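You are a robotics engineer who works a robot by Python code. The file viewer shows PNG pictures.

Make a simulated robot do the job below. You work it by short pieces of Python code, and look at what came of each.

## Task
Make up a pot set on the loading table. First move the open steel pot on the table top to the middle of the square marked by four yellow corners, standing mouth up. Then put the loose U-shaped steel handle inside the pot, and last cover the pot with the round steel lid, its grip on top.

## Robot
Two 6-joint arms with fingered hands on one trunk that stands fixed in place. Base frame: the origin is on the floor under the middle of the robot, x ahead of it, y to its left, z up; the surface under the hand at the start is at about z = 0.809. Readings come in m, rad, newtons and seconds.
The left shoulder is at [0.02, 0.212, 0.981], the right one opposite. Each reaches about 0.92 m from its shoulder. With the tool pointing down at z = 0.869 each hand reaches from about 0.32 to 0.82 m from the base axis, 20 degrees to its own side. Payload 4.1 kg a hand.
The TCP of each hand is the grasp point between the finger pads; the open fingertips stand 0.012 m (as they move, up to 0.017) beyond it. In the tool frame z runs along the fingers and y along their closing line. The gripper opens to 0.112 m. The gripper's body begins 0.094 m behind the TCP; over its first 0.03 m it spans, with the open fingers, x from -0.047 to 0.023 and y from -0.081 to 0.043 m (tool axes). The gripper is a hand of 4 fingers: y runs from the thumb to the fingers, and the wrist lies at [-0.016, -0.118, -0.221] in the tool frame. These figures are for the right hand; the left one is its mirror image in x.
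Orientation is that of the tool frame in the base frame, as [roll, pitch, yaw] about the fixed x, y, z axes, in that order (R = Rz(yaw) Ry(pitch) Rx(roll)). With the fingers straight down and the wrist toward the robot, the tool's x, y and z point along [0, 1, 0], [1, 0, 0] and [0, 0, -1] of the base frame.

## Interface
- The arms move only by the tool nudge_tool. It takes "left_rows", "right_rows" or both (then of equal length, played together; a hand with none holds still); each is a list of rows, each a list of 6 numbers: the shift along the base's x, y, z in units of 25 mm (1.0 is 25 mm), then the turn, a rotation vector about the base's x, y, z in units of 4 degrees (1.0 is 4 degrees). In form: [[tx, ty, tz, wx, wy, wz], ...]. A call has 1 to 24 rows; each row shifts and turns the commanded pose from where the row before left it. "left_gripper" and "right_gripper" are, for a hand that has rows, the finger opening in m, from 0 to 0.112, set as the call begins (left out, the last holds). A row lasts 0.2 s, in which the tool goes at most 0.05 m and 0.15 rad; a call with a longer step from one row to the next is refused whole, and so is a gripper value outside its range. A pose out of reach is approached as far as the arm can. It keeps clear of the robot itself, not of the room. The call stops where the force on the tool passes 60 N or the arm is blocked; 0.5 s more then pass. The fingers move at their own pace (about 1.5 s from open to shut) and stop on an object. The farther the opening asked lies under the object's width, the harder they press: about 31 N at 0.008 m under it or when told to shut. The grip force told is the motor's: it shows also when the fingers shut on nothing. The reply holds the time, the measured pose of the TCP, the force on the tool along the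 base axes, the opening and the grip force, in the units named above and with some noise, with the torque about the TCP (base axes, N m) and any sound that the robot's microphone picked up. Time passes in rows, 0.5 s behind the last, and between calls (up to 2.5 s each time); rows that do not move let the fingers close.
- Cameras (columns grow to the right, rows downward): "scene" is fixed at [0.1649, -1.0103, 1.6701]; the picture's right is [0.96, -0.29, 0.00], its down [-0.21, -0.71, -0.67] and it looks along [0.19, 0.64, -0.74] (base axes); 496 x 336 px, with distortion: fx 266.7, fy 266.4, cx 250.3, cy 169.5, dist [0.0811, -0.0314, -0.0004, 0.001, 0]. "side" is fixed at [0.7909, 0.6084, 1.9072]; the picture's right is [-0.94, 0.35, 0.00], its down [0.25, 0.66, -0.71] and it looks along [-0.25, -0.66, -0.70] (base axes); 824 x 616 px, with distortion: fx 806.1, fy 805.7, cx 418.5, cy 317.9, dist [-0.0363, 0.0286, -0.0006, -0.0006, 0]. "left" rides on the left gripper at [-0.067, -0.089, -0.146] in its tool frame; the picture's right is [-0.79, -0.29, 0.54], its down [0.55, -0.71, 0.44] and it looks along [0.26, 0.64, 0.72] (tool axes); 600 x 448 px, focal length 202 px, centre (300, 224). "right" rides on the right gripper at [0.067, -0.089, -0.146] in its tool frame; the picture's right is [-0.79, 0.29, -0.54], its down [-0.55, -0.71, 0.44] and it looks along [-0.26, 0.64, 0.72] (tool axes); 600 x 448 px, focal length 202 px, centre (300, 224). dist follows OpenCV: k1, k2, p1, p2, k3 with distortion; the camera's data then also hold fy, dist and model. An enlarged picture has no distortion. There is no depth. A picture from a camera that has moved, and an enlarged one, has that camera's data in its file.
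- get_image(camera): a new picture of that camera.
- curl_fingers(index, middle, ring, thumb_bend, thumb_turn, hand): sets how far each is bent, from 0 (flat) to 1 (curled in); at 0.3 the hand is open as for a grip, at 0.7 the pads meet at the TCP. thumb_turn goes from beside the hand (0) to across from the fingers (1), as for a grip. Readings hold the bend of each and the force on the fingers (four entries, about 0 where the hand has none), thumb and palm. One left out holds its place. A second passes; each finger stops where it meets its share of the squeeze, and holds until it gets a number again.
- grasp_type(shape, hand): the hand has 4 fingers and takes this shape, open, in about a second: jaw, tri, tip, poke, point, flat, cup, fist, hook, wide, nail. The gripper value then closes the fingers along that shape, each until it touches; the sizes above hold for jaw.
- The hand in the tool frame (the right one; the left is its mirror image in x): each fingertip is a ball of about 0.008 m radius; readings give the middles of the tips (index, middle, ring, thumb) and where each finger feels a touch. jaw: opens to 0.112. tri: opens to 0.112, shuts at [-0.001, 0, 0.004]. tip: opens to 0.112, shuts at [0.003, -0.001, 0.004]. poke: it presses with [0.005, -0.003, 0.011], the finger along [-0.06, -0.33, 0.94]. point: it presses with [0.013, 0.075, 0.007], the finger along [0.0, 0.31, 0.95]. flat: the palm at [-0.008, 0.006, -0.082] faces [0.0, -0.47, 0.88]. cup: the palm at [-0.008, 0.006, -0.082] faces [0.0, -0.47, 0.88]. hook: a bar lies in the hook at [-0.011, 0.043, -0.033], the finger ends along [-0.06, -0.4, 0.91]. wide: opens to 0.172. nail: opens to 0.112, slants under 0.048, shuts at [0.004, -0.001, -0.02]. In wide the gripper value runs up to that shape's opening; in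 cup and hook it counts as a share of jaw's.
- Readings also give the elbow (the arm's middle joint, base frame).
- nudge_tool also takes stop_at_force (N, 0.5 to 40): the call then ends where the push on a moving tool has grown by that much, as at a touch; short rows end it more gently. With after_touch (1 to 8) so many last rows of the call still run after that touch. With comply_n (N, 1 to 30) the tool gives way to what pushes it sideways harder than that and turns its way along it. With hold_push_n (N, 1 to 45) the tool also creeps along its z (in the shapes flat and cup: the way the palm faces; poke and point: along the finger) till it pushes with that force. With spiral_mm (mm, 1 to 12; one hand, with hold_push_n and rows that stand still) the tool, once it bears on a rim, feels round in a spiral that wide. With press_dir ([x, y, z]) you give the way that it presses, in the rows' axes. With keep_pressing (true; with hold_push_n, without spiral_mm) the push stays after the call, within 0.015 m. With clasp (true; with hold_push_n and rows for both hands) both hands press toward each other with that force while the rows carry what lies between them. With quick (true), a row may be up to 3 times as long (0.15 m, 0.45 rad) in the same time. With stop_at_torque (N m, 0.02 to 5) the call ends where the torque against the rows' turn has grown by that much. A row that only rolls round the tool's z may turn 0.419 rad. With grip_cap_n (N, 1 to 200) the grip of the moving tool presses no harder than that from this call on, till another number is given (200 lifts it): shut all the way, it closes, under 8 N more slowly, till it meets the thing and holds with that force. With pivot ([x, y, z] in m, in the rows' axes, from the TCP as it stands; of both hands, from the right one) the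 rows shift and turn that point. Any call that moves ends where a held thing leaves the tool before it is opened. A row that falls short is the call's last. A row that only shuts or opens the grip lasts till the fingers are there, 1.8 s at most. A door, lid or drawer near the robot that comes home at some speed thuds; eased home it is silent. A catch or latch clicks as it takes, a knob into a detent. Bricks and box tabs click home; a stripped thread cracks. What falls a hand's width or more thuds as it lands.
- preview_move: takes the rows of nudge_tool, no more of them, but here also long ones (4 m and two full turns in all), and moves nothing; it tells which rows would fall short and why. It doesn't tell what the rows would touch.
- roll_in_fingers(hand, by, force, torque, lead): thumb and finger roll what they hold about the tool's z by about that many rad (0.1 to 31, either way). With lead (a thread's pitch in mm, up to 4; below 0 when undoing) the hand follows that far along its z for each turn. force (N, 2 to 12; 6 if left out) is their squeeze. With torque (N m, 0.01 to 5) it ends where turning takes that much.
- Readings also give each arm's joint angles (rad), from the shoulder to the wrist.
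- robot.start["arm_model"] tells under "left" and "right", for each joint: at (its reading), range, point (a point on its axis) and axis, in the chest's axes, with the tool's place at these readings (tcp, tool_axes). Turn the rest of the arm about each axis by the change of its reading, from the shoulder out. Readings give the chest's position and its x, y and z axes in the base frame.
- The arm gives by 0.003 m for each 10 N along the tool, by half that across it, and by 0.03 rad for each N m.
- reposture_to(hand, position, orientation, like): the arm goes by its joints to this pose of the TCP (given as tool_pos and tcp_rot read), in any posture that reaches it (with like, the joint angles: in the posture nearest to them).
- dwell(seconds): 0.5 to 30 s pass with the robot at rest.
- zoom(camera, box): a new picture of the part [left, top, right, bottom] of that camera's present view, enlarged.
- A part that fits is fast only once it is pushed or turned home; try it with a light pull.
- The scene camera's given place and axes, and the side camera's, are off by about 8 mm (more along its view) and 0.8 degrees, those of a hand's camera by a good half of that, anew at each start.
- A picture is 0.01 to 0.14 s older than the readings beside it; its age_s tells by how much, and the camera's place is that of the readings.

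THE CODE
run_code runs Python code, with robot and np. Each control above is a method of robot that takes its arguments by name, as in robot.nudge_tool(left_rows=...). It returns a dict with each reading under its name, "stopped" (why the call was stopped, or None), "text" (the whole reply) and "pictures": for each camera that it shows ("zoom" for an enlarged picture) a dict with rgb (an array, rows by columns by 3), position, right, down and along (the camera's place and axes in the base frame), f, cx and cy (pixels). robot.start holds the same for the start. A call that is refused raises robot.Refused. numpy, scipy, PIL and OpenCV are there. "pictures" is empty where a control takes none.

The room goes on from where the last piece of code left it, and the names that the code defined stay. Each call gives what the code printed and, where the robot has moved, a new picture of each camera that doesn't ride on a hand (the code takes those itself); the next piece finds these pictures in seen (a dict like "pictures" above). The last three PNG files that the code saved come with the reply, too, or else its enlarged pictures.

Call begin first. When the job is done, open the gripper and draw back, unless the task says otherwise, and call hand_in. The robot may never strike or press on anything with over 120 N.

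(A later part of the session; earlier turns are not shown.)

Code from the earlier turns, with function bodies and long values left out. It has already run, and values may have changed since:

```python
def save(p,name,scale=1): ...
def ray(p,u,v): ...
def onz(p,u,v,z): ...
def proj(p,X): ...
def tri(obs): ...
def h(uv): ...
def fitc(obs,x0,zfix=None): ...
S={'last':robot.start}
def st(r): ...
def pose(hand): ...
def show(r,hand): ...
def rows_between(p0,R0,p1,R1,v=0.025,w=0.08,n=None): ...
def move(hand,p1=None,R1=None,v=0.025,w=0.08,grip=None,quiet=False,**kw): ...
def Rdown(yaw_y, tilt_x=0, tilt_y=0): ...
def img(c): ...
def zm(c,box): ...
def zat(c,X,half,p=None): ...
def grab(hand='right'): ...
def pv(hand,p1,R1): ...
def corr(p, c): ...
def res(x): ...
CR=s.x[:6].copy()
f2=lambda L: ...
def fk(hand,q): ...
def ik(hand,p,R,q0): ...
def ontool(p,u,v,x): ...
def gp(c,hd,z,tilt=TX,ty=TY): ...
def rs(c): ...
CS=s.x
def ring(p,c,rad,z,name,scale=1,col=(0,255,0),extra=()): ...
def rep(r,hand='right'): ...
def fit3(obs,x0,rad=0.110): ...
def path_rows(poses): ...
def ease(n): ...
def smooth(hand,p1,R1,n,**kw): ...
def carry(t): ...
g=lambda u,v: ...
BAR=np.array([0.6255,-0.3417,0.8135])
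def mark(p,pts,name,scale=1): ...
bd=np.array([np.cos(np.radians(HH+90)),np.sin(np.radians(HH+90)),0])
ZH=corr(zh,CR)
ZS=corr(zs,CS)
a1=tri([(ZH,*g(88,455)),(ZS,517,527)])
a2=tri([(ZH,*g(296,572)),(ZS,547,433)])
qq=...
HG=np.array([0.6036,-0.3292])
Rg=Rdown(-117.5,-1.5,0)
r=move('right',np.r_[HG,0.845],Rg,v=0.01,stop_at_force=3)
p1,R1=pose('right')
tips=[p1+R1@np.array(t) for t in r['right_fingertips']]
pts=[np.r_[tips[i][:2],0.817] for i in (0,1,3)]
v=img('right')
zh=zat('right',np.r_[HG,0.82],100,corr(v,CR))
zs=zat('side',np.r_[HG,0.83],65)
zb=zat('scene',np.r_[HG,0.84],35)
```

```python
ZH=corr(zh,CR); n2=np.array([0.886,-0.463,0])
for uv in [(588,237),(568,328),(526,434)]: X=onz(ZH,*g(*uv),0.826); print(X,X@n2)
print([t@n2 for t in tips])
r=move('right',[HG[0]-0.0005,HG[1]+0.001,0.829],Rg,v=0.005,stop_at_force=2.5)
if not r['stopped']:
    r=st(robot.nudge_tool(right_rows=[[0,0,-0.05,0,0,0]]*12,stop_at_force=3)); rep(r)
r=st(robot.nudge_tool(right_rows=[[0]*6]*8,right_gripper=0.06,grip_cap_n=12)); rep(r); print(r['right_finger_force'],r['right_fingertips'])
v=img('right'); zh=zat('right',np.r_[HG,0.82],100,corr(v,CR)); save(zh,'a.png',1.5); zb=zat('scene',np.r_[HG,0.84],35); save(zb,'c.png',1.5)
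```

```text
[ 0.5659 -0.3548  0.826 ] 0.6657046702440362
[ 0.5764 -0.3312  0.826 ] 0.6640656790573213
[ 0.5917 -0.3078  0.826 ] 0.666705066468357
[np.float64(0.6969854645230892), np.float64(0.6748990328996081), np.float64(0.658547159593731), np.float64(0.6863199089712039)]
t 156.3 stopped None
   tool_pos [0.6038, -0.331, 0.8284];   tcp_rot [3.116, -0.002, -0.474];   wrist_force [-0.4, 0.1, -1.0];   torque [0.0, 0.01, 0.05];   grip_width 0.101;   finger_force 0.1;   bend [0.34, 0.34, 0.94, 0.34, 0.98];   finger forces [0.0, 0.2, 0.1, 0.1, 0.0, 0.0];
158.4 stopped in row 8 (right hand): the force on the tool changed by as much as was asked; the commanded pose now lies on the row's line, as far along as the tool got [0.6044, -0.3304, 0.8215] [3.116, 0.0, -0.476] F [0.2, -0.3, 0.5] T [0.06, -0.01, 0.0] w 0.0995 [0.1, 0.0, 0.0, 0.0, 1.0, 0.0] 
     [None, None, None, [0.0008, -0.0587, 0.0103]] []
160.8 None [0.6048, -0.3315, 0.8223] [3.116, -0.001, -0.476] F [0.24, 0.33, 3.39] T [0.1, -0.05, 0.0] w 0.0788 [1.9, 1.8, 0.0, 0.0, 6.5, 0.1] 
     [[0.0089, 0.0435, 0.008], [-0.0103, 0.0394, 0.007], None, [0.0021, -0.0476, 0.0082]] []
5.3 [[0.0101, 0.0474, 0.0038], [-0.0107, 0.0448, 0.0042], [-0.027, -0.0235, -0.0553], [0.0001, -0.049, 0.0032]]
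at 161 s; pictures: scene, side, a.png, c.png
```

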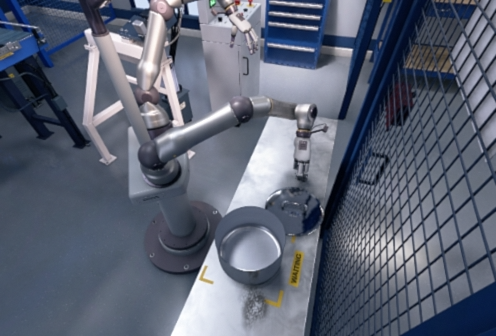

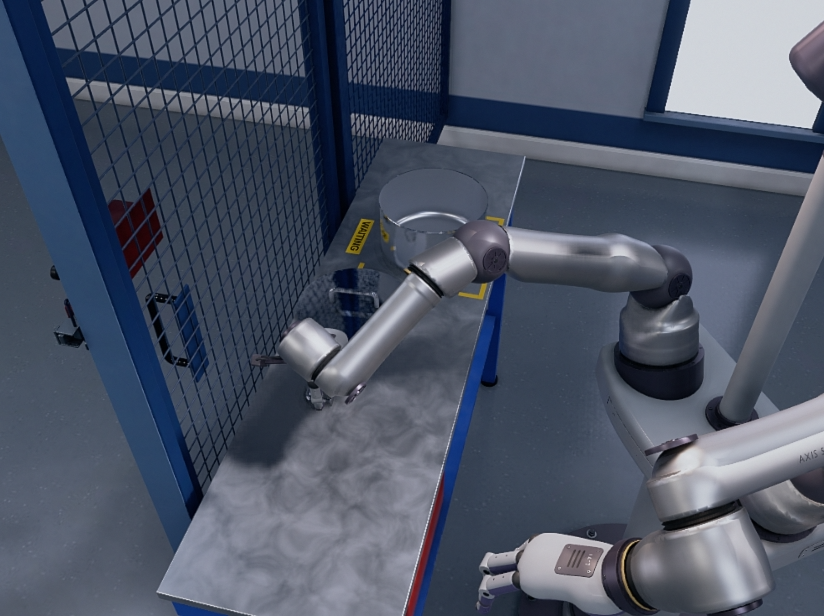

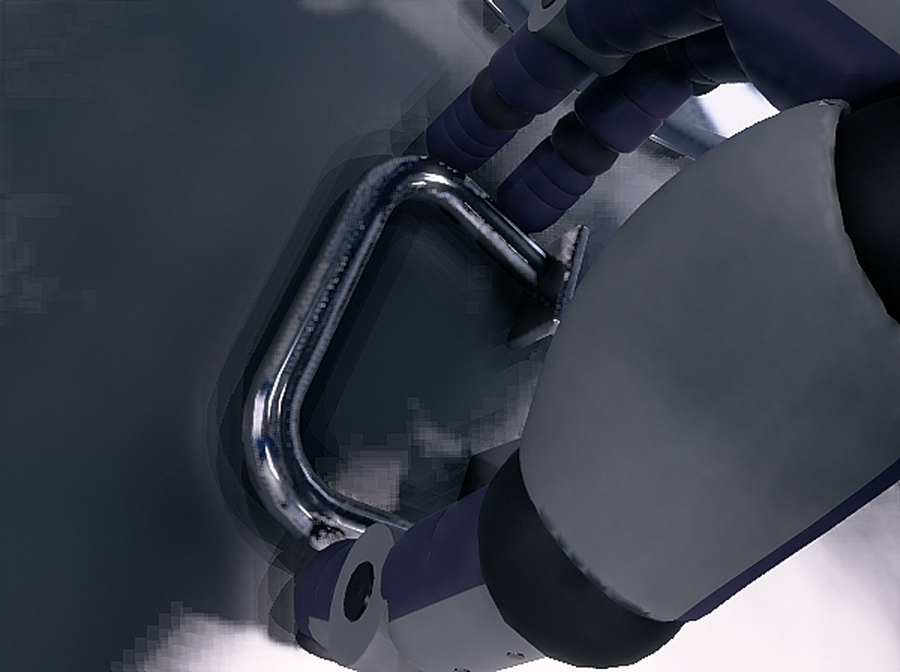

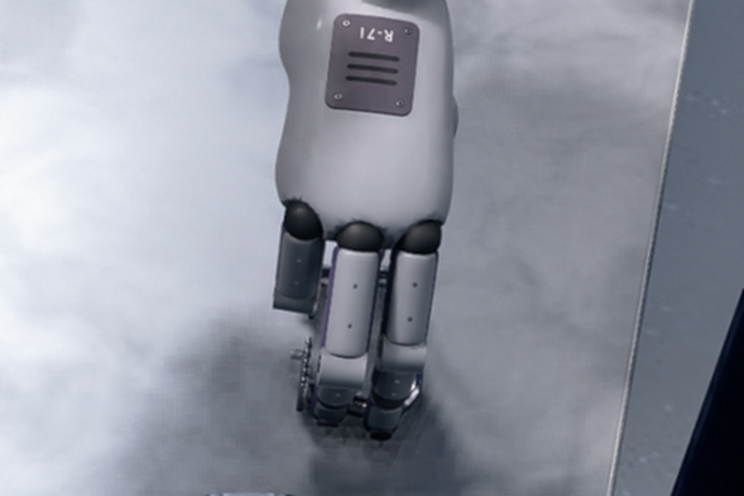

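```python
r=st(robot.dwell(seconds=1)); rep(r); print(r['right_finger_force'],r['right_fingertips'])
for i in range(3):
    r=st(robot.nudge_tool(right_rows=[[0,0,0.06,0,0,0]]*2+[[0]*6]*3)); rep(r); print(r['right_finger_force'],r['right_fingertips'])
    if r['stopped']: break
v=img('right'); zh=zat('right',np.r_[HG,0.82],100,corr(v,CR)); save(zh,'a.png',1.5); zb=zat('scene',np.r_[HG,0.84],35); save(zb,'c.png',1.5); save(zat('left',np.r_[HG,0.84],45),'l.png',1.5)
```

```text
161.8 None [0.6048, -0.3315, 0.8223] [3.116, -0.001, -0.476] F [0.32, -0.05, 3.71] T [0.13, -0.05, -0.02] w 0.0788 [1.9, 1.8, 0.0, 0.1, 6.5, 0.0] 
     [[0.0094, 0.0433, 0.0073], [-0.0102, 0.0394, 0.0068], None, [0.0017, -0.0478, 0.0086]] []
4.9 [[0.0101, 0.0474, 0.0038], [-0.0107, 0.0448, 0.0042], [-0.027, -0.0235, -0.0553], [0.0001, -0.049, 0.0032]]
162.9 None [0.6034, -0.3299, 0.8244] [3.113, 0.001, -0.475] F [-0.19, -0.27, 1.69] T [-0.05, 0.0, -0.01] w 0.0756 [1.9, 1.9, 0.0, 0.0, 3.3, 0.0] 
     [[0.0091, 0.043, 0.0081], [-0.0105, 0.04, 0.0084], None, [0.0003, -0.042, 0.0066]] []
5.4 [[0.01, 0.0468, 0.004], [-0.0114, 0.0443, 0.0038], [-0.0275, -0.023, -0.0548], [-0.0011, -0.0475, 0.0026]]
164.4 None [0.6047, -0.3288, 0.828] [3.116, 0.002, -0.475] F [0.22, 0.95, 3.16] T [-0.02, 0.01, 0.0] w 0.0702 [1.4, 1.2, 0.0, 0.0, 3.2, 0.0] 
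     [[0.0091, 0.0406, 0.0111], [-0.0103, 0.0383, 0.0113], None, [-0.0006, -0.0401, 0.0086]] []
5.1 [[0.01, 0.0433, 0.0037], [-0.0111, 0.0398, 0.0037], [-0.0275, -0.023, -0.0548], [0.0002, -0.0436, 0.0048]]
165.6 None [0.6035, -0.3298, 0.8311] [3.117, 0.0, -0.477] F [-0.09, 0.75, 2.58] T [0.05, -0.01, -0.02] w 0.0621 [0.0, 0.9, 0.0, 0.0, 2.2, 0.0] 
     [None, [-0.0062, 0.0398, 0.0132], None, [0.0006, -0.0361, 0.011]] []
5.4 [[0.0095, 0.0395, 0.0051], [-0.0109, 0.0388, 0.0036], [-0.0275, -0.023, -0.0548], [-0.0003, -0.0398, 0.003]]
at 166 s; pictures: scene, side, a.png, c.png, l.png
```

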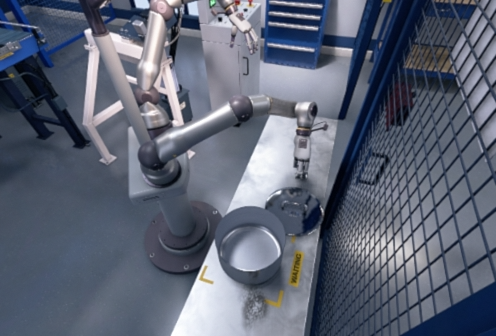

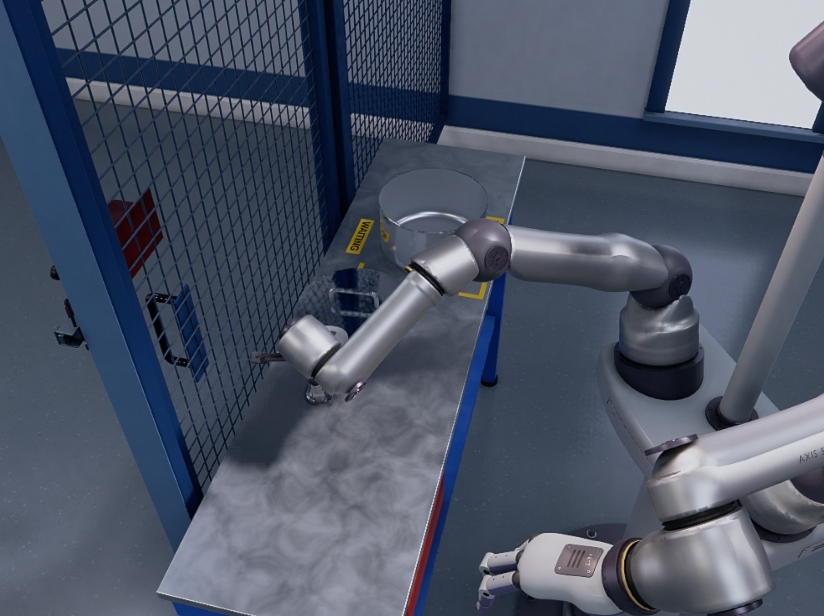

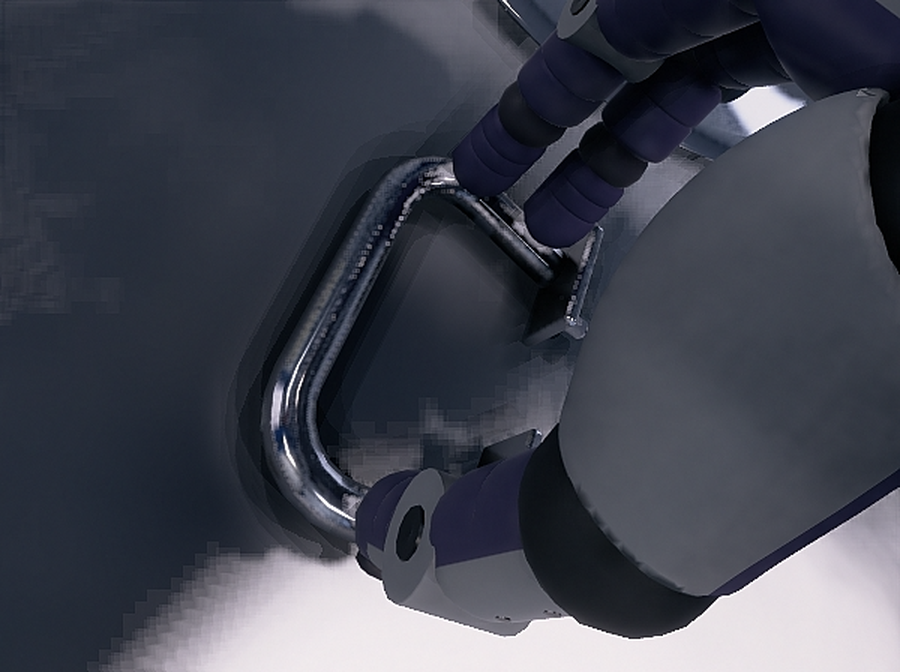

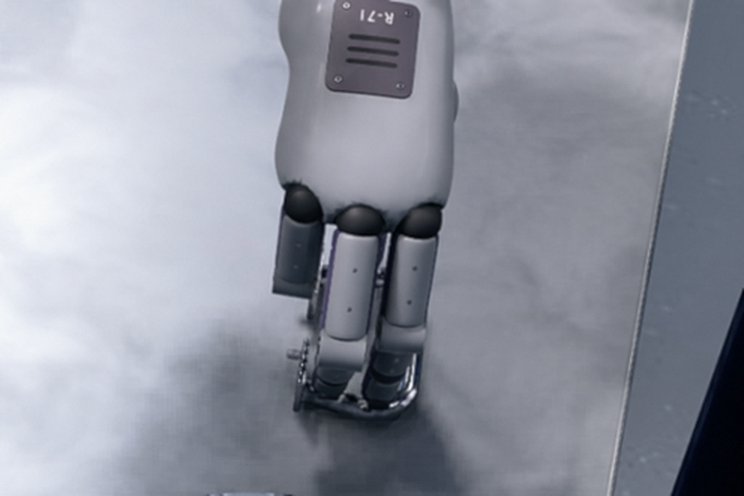

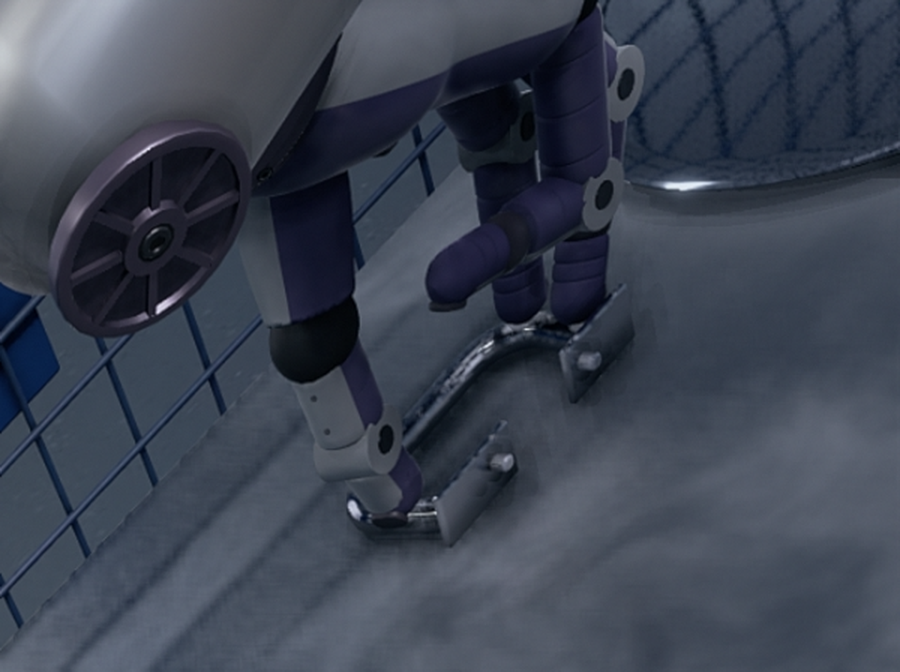

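```python
r=st(robot.nudge_tool(right_rows=[[0,0,0.15,0,0,0]]*4,right_gripper=0.09))
move('right',[0.603,-0.33,0.91],v=0.02,quiet=True)
r=st(robot.grasp_type(shape='nail',hand='right'))
Rn=Rdown(-27.5,0)
r=move('right',[0.622,-0.341,0.90],Rn,w=0.09,grip=0.021)
r=move('right',[0.622,-0.341,0.835],Rn,v=0.01,stop_at_force=3); print(r['right_fingertips'])
v=img('right'); zh=zat('right',BAR+[-0.015,0.008,0],80,corr(v,CR)); zs=zat('side',BAR+[-0.01,0,0.02],55); zl=zat('left',BAR+[-0.015,0.008,0.015],40)
save(zh,'a.png',1.5); save(zs,'b.png'); save(zl,'l.png',1.5)
```

```text
t 173.1 stopped None
   tool_pos [0.6225, -0.3398, 0.8998];   tcp_rot [-3.138, 0.006, 1.093];   wrist_force [0.1, -0.1, -0.4];   torque [-0.02, -0.01, 0.04];   grip_width 0.0213;   finger_force 0.1;   bend [0.73, 0.91, 0.93, 0.5, 1.0];   finger forces [0.0, 0.0, 0.1, 0.1, 0.0, 0.1];
t 176.2 stopped None
   tool_pos [0.6227, -0.3418, 0.8355];   tcp_rot [3.14, -0.002, 1.091];   wrist_force [-0.1, -0.2, 0.1];   torque [0.01, -0.02, 0.02];   grip_width 0.0213;   finger_force 0.1;   bend [0.73, 0.91, 0.93, 0.5, 1.0];   finger forces [0.0, 0.0, 0.1, 0.0, 0.0, 0.0];
[[0.0085, 0.0167, -0.02], [-0.0104, -0.0159, -0.0348], [-0.0273, -0.0207, -0.0456], [0.0019, -0.019, -0.0206]]
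at 176 s; pictures: scene, side, a.png, b.png, l.png
```

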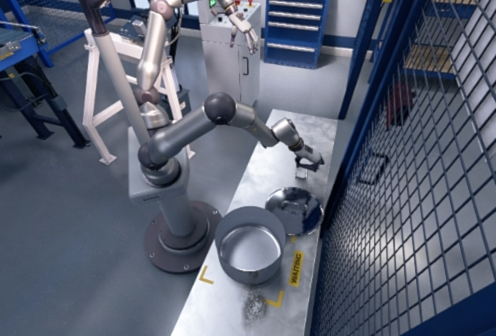

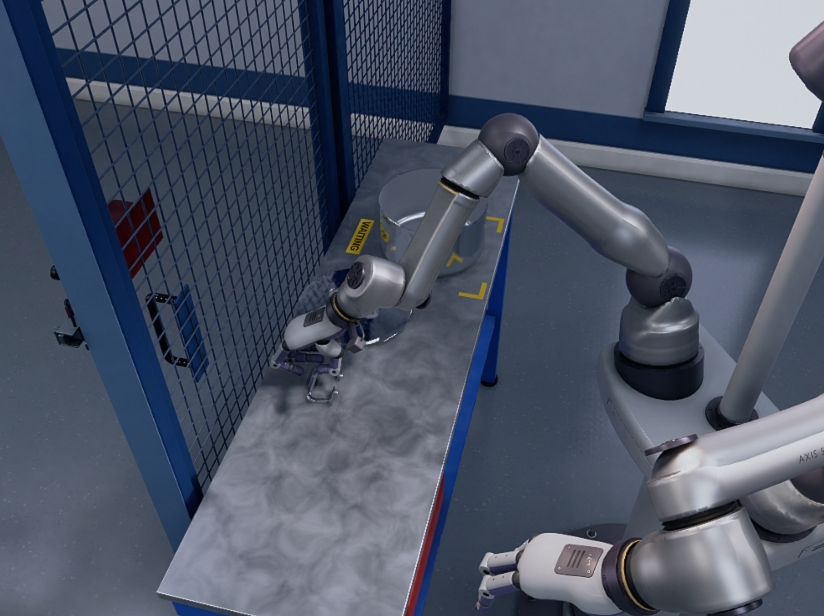

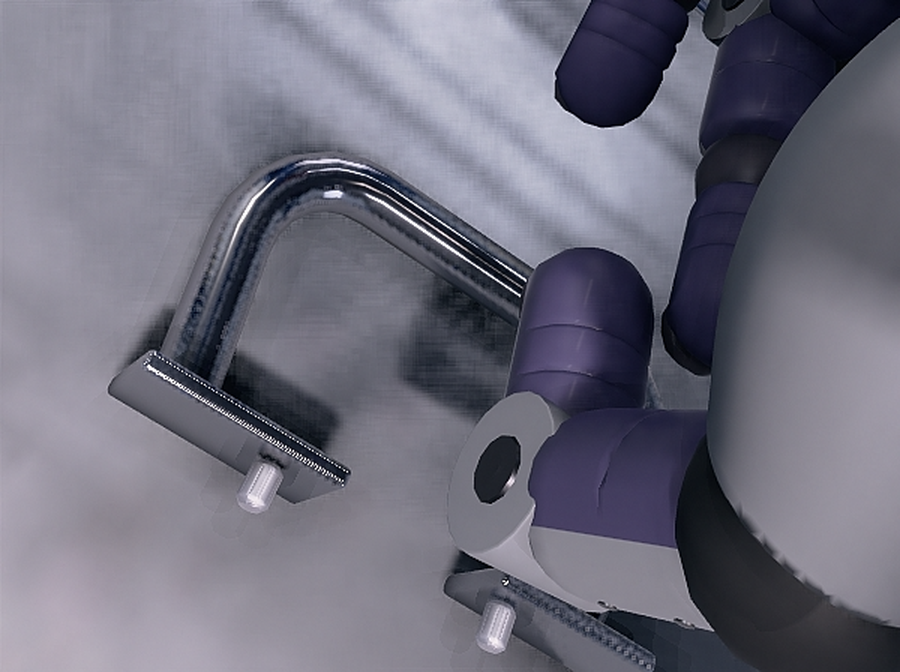

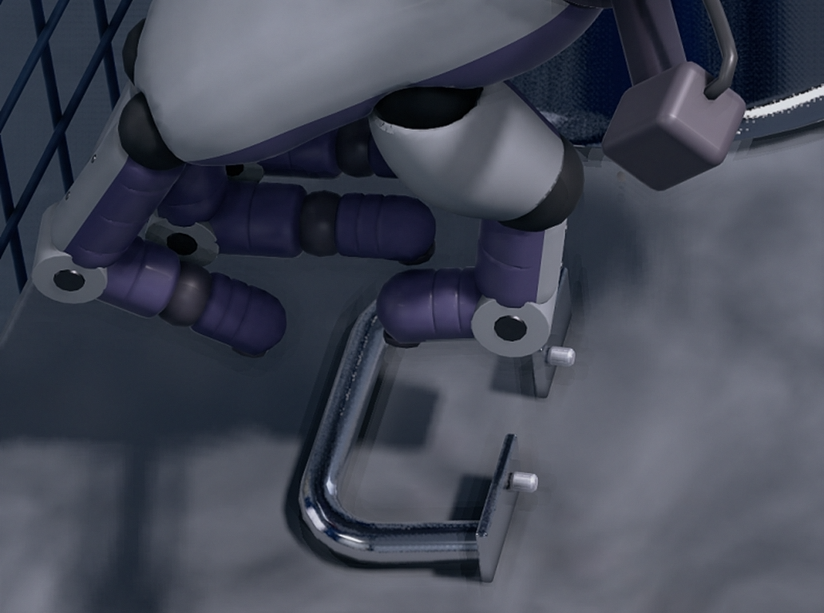

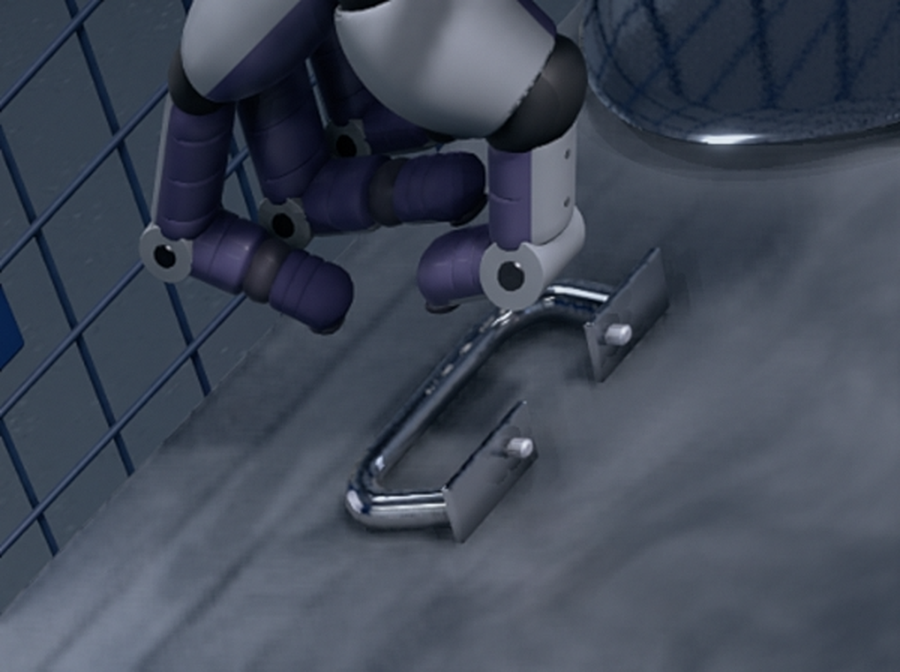

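```python
ZH=corr(zh,CR); ZS=corr(zs,CS); p1,R1=pose('right'); T=lambda X:R1.T@(X-p1)
for n,a_,b_ in [('IP disc',(497,468),(510,327)),('plate+ inner top',(347,476),(512,435)),('plate+ outer top',(150,357),(483,531)),('pin+',(252,502),(533,482)),('pin-',(493,642),(570,356)),('plate- inner bot',(447,584),(542,396)),('plate+ inner bot',(297,501),(517,485)),('thumb tip',(590,305),(406,304)),('index tip',(608,78),(254,320))]:
    X,e=tri([(ZH,*g(*a_)),(ZS,*b_)]); print(n,X,T(X),round(e[0],4))
for uv in [(380,195),(500,282)]: print('bar',T(onz(ZH,*g(*uv),0.814)))
for uv in [(325,470),(362,345)]: print('bar s',T(onz(ZS,*uv,0.814)))
print('plate- inner top',T(onz(ZH,*g(507,582),0.826)),T(onz(ZH,*g(347,476),0.826)))
```

```text
IP disc [ 0.586  -0.3116  0.861 ] [ 0.0099 -0.0465 -0.0256] 0.0002
plate+ inner top [ 0.5892 -0.3081  0.8284] [ 0.0144 -0.0453  0.007 ] 0.0002
plate+ outer top [ 0.6043 -0.2817  0.8292] [ 0.0448 -0.0441  0.0063] 0.0001
pin+ [ 0.5875 -0.2977  0.822 ] [ 0.0229 -0.0516  0.0135] 0.0001
pin- [ 0.5676 -0.3317  0.8228] [-0.0165 -0.0536  0.0126] 0.0
plate- inner bot [ 0.5755 -0.3308  0.8125] [-0.012  -0.047   0.0229] 0.0
plate+ inner bot [ 0.5886 -0.3095  0.8085] [ 0.0129 -0.0452  0.027 ] 0.0002
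thumb tip [ 0.6056 -0.3308  0.8567] [ 0.0019 -0.0202 -0.0212] 0.0004
index tip [ 0.6399 -0.3404  0.8553] [ 0.0092  0.0146 -0.0198] 0.0002
bar [0.0224 0.0007 0.0215]
bar [-0.0031 -0.0013  0.0215]
bar s [ 0.0178 -0.0002  0.0215]
bar s [-0.0222 -0.0012  0.0215]
plate- inner top [-0.0142 -0.0467  0.0094] [ 0.0135 -0.0444  0.0095]
at 176 s; pictures: none, as the robot has not moved
```

```python
r=st(robot.nudge_tool(right_rows=[[0,0,-0.12,0,0,0]]*9,stop_at_force=2)); rep(r)
if not r['stopped']:
    r=st(robot.nudge_tool(right_rows=[[0,0,-0.05,0,0,0]]*14,stop_at_force=2.5)); rep(r)
v=img('right'); zh=zat('right',BAR+[-0.015,0.008,0],90,corr(v,CR)); zs=zat('side',BAR+[-0.01,0,0.02],55); zl=zat('left',BAR+[-0.015,0.008,0.015],40)
save(zh,'a.png',1.5); save(zs,'b.png'); save(zl,'l.png',1.5)
```

```text
178.5 None [0.6233, -0.342, 0.8078] [3.14, -0.002, 1.091] F [0.2, -0.5, 0.0] T [0.01, -0.01, -0.01] w 0.0213 [0.1, 0.1, 0.0, 0.0, 0.0, 0.0] 
     None []
181.4 stopped in row 12 (right hand): the force on the tool changed by as much as was asked; the commanded pose now lies on the row's line, as far along as the tool got [0.6244, -0.3417, 0.7977] [3.138, -0.002, 1.091] F [0.0, 0.1, 1.3] T [0.02, -0.05, -0.03] w 0.0205 [1.4, 0.0, 0.0, 0.0, 0.0, 0.0] 
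     [[0.0124, 0.0145, -0.0104], None, None, None] []
at 181 s; pictures: scene, side, a.png, b.png, l.png
```

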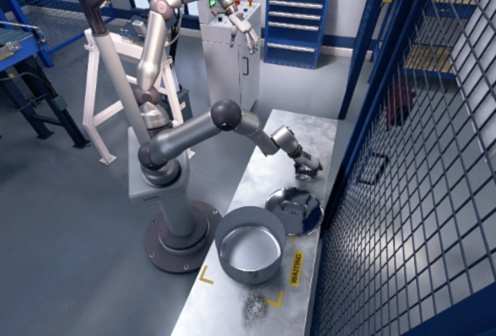

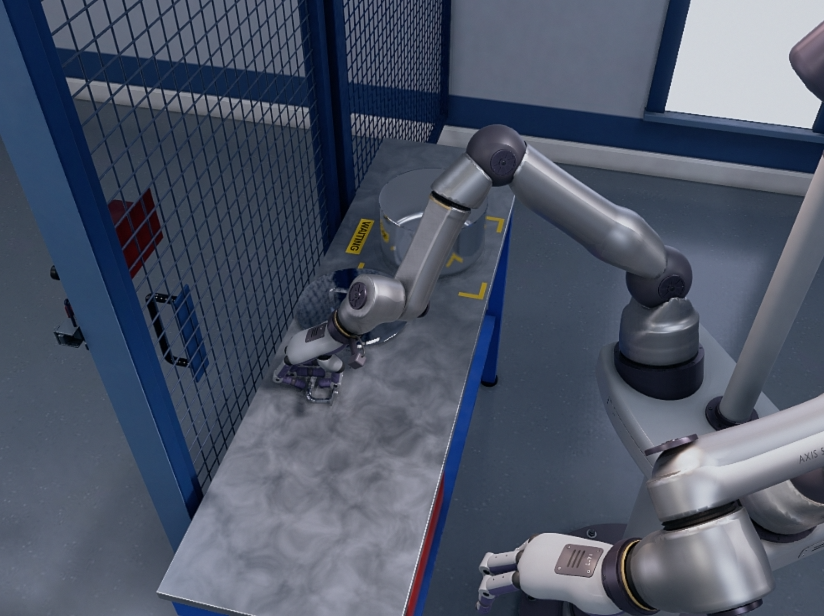

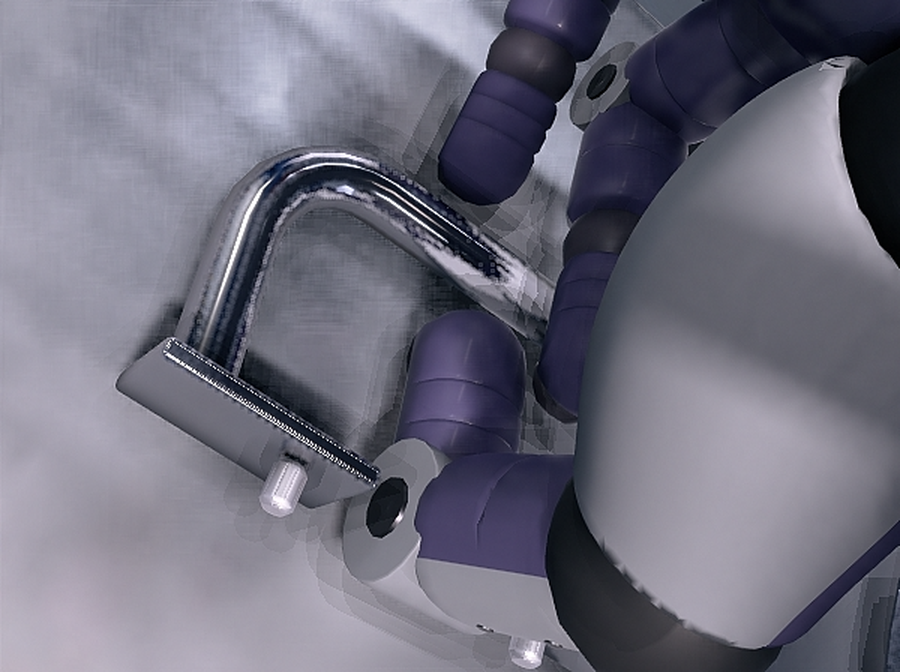

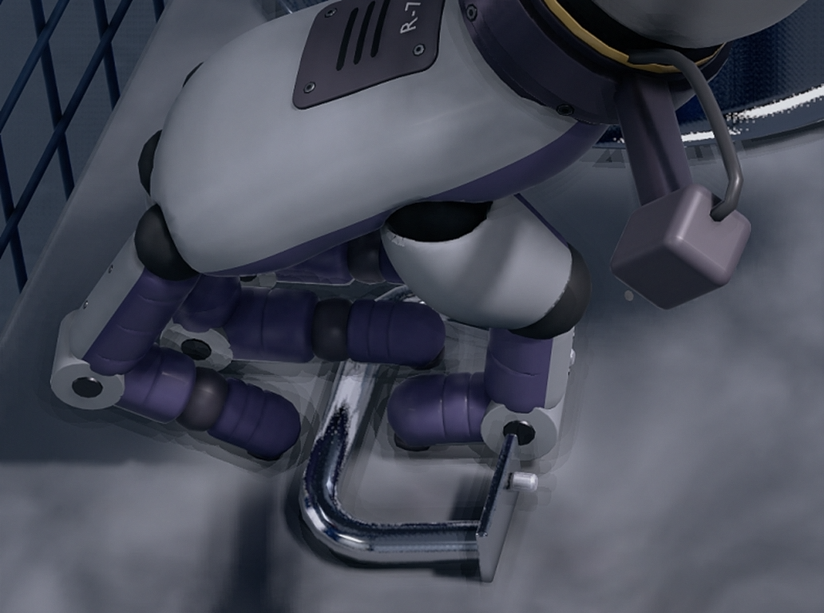

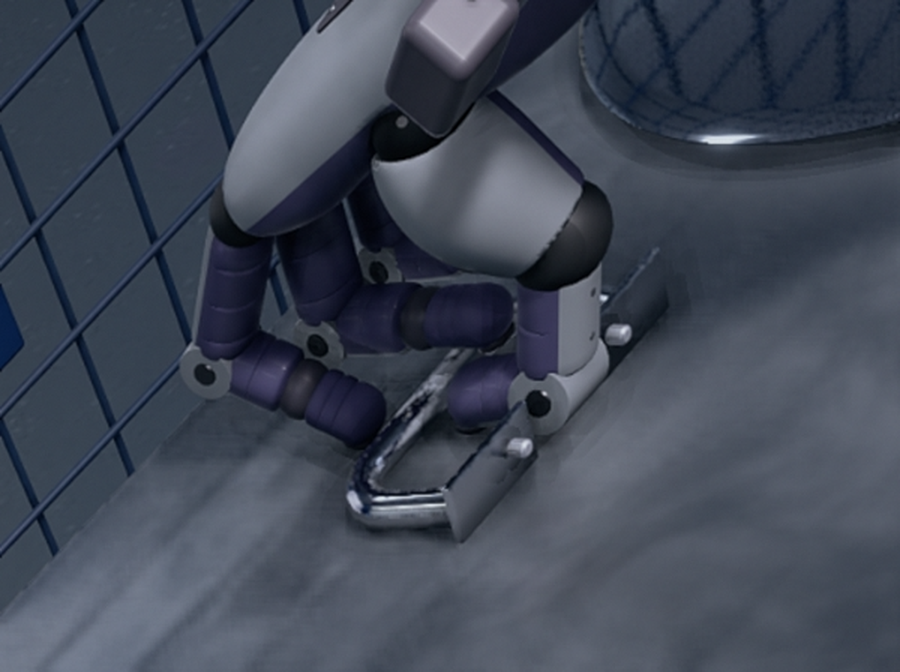

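```python
r=st(robot.nudge_tool(right_rows=[[0]*6]*5,hold_push_n=3)); rep(r)
r=st(robot.nudge_tool(right_rows=[[0]*6]*10,right_gripper=0.0,grip_cap_n=6,hold_push_n=3)); rep(r); print(r['right_finger_force'],r['right_fingertips'])
v=img('right'); zh=zat('right',BAR+[-0.015,0.008,0],90,corr(v,CR)); zs=zat('side',BAR+[-0.01,0,0.02],55); zl=zat('left',BAR+[-0.015,0.008,0.015],40)
save(zh,'a.png',1.5); save(zs,'b.png'); save(zl,'l.png',1.5)
```

```text
182.7 None [0.6243, -0.3422, 0.7975] [3.138, -0.003, 1.091] F [-0.18, 0.5, 2.33] T [0.0, -0.1, 0.03] w 0.021 [3.3, 0.0, 0.1, 0.1, 0.0, 0.0] 
     [[0.0126, 0.0147, -0.0109], None, None, None] []
185.3 None [0.6241, -0.3421, 0.7976] [3.138, -0.002, 1.091] F [-0.05, 0.06, 3.17] T [0.02, -0.01, -0.04] w 0.0047 [7.9, 0.0, 0.0, 0.0, 7.3, 0.0] 
     [[0.0079, 0.0025, -0.0176], None, None, [0.0012, -0.0055, -0.0176]] []
5.9 [[0.0072, 0.0081, -0.0203], [-0.0113, -0.0202, -0.0549], [-0.0278, -0.0239, -0.0627], [0.0013, -0.0129, -0.0206]]
at 185 s; pictures: scene, side, a.png, b.png, l.png
```

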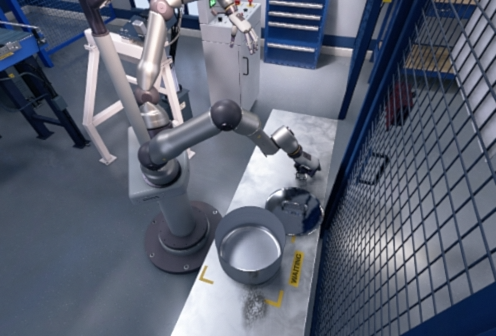

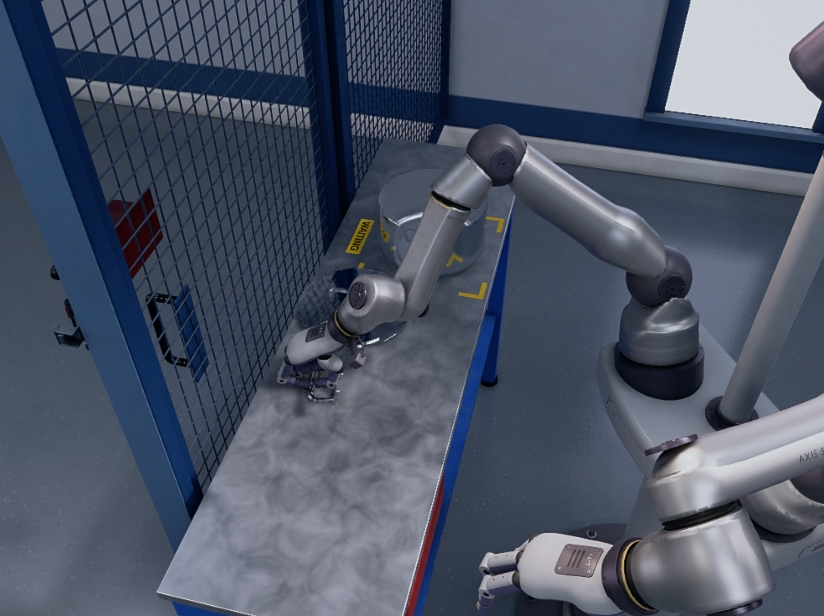

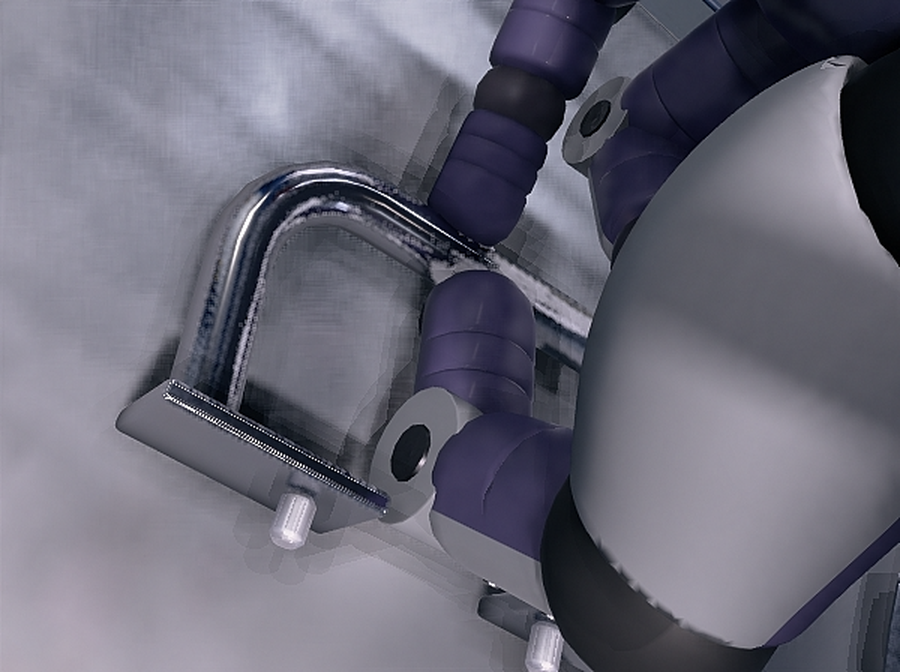

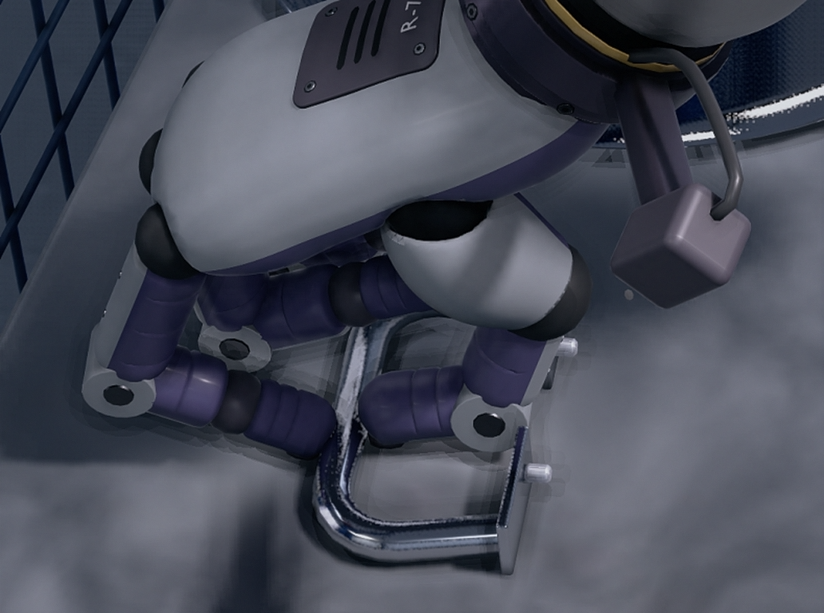

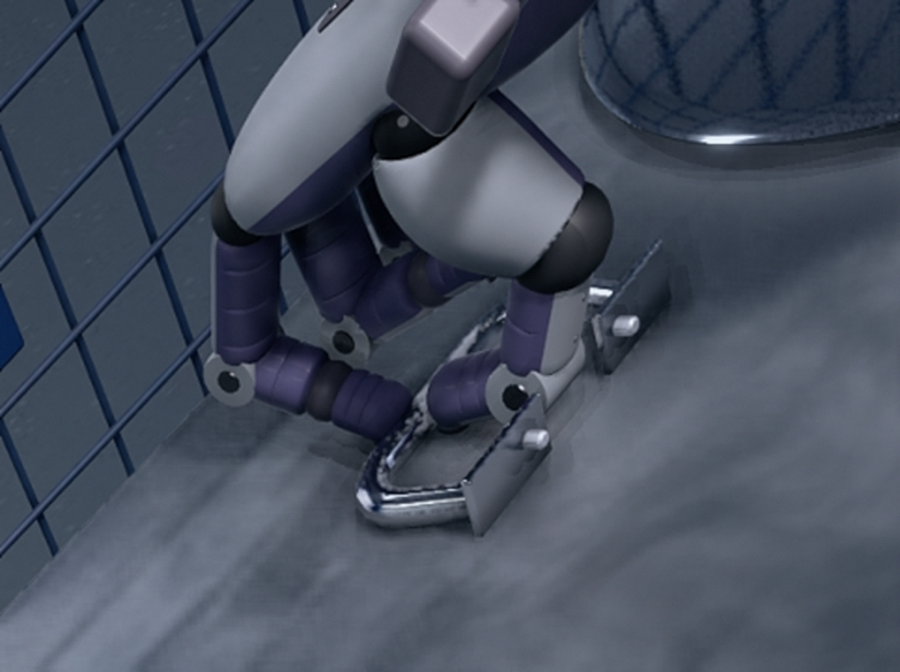

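```python
r=st(robot.nudge_tool(right_rows=[[0,0,0.25,0,0,0]]*2+[[0]*6]*4)); rep(r); print(r['right_finger_force'],r['right_fingertips'])
r=st(robot.dwell(seconds=1.5)); rep(r)
v=img('right'); zh=zat('right',BAR+[-0.015,0.008,0],90,corr(v,CR)); zs=zat('side',BAR+[-0.01,0,0.02],55); zl=zat('left',BAR+[-0.015,0.008,0.015],40)
save(zh,'a.png',1.5); save(zs,'b.png'); save(zl,'l.png',1.5)
```

```text
186.6 None [0.624, -0.3416, 0.8097] [3.14, -0.002, 1.091] F [-0.1, 0.33, -0.53] T [0.0, 0.0, -0.02] w 0.004 [5.2, 0.0, 0.0, 0.0, 5.5, 0.0] 
     [[0.0067, 0.0033, -0.0167], None, None, [0.0049, -0.0064, -0.0141]] []
5.5 [[0.0066, 0.0078, -0.0193], [-0.0113, -0.0202, -0.0549], [-0.0278, -0.0239, -0.0627], [0.0007, -0.0118, -0.02]]
188.1 None [0.624, -0.3417, 0.8096] [3.14, -0.002, 1.091] F [-0.11, 0.07, -0.48] T [0.03, 0.0, 0.01] w 0.004 [5.3, 0.1, 0.0, 0.0, 5.4, 0.0] 
     [[0.0073, 0.003, -0.0163], None, None, [0.0044, -0.0056, -0.014]] []
at 188 s; pictures: scene, side, a.png, b.png, l.png
```

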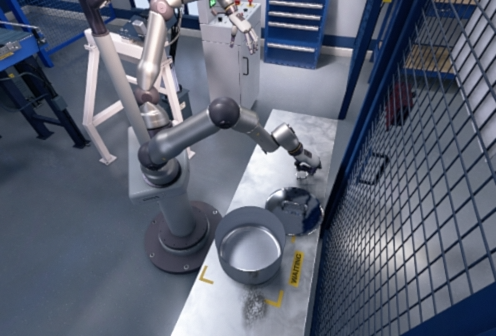

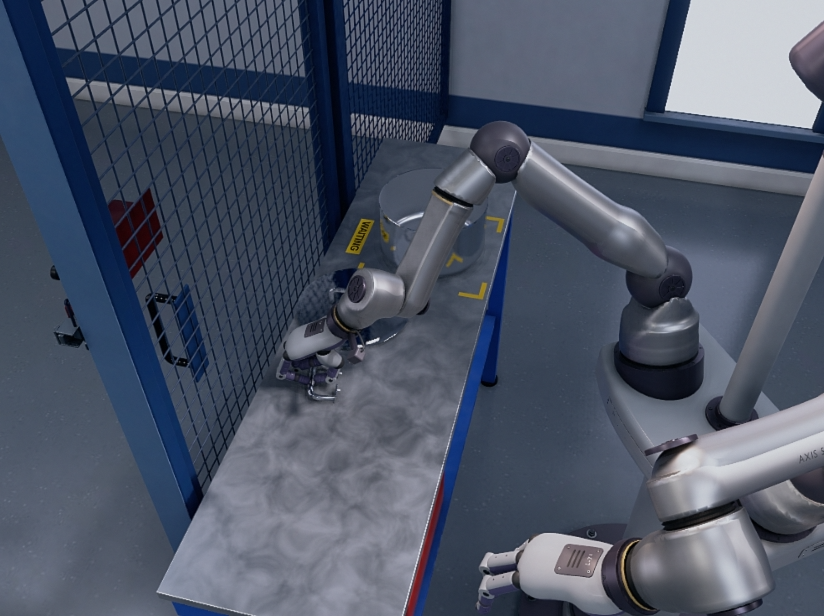

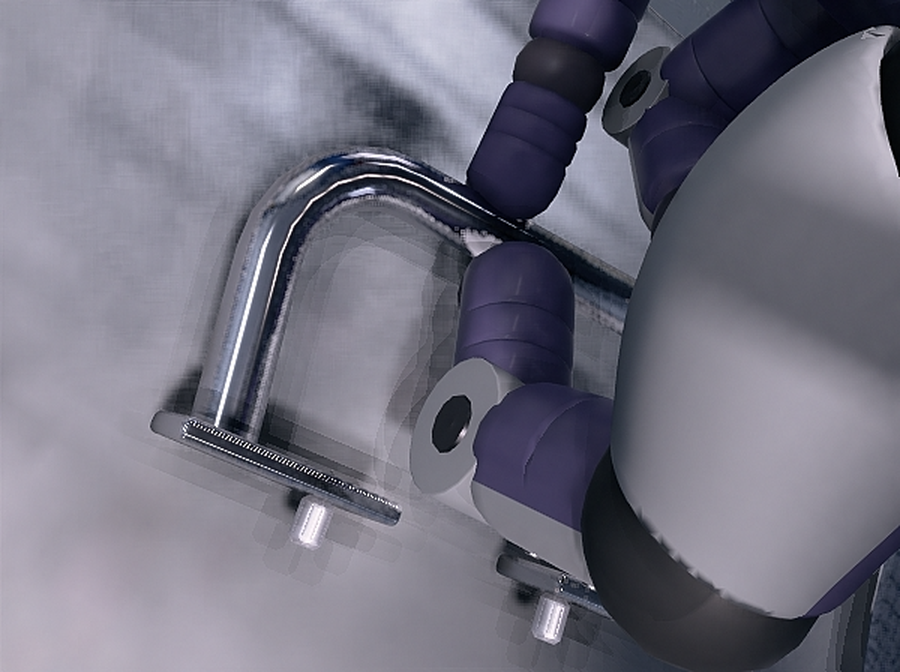

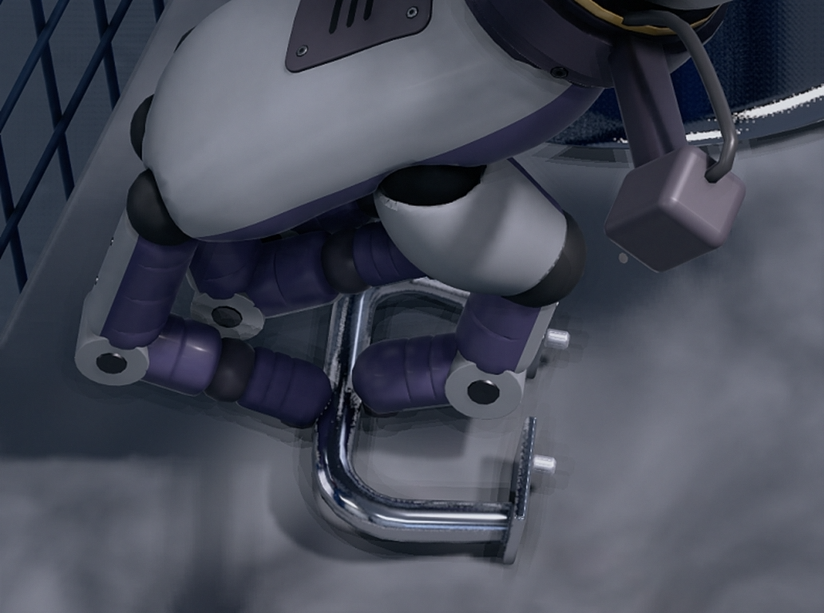

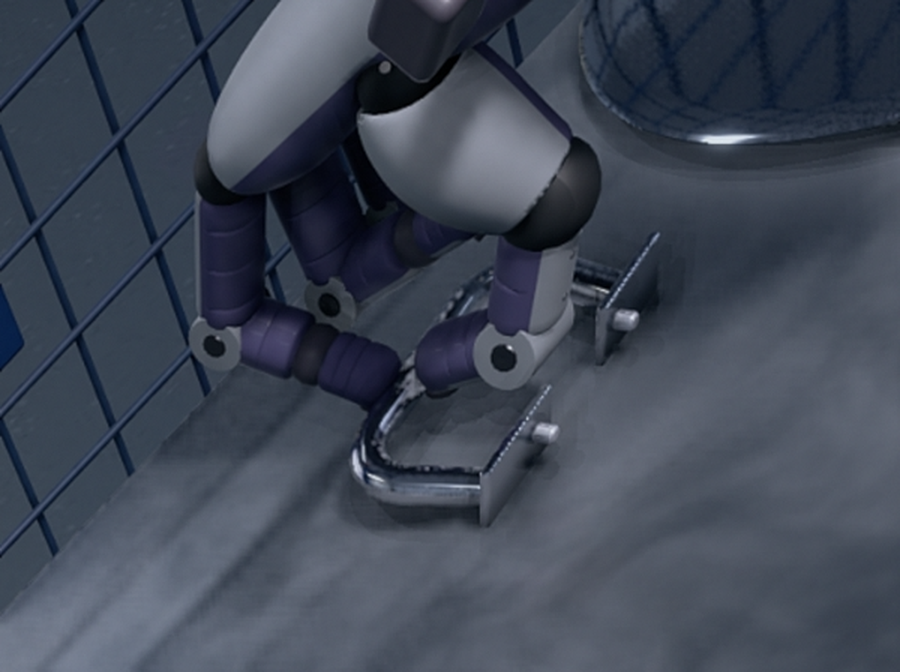

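```python
for i in range(3):
    r=st(robot.nudge_tool(right_rows=[[0,0,0.13,0,0,0]]*3+[[0]*6]*4)); rep(r)
    if r['stopped']: break
r=st(robot.dwell(seconds=2)); rep(r);print(r['right_finger_force'],r['right_fingertips'])
v=img('right'); zh=zat('right',BAR+[-0.015,0.008,0.02],90,corr(v,CR)); zs=zat('side',BAR+[-0.01,0,0.03],55); zl=zat('left',BAR+[-0.015,0.008,0.025],40)
save(zh,'a.png',1.5); save(zs,'b.png'); save(zl,'l.png',1.5)
```

```text
189.8 stopped in row 7 (right hand): the held thing left the tool; the commanded pose is now the measured one [0.6245, -0.3422, 0.8198] [3.14, -0.002, 1.091] F [-0.04, 0.22, -0.5] T [0.01, 0.02, -0.01] w 0.0 [0.1, 0.1, 0.0, 0.1, 0.1, 0.1] 
     None []
191.8 None [0.6245, -0.3422, 0.8198] [3.14, -0.002, 1.091] F [0.08, 0.17, -0.03] T [0.01, 0.01, 0.02] w 0.0 [0.0, 0.1, 0.0, 0.0, 0.0, 0.1] 
     None []
6.4 [[0.0076, 0.0027, -0.0213], [-0.0113, -0.0202, -0.0549], [-0.0278, -0.0239, -0.0627], [0.0006, -0.0097, -0.022]]
at 192 s; pictures: scene, side, a.png, b.png, l.png
```

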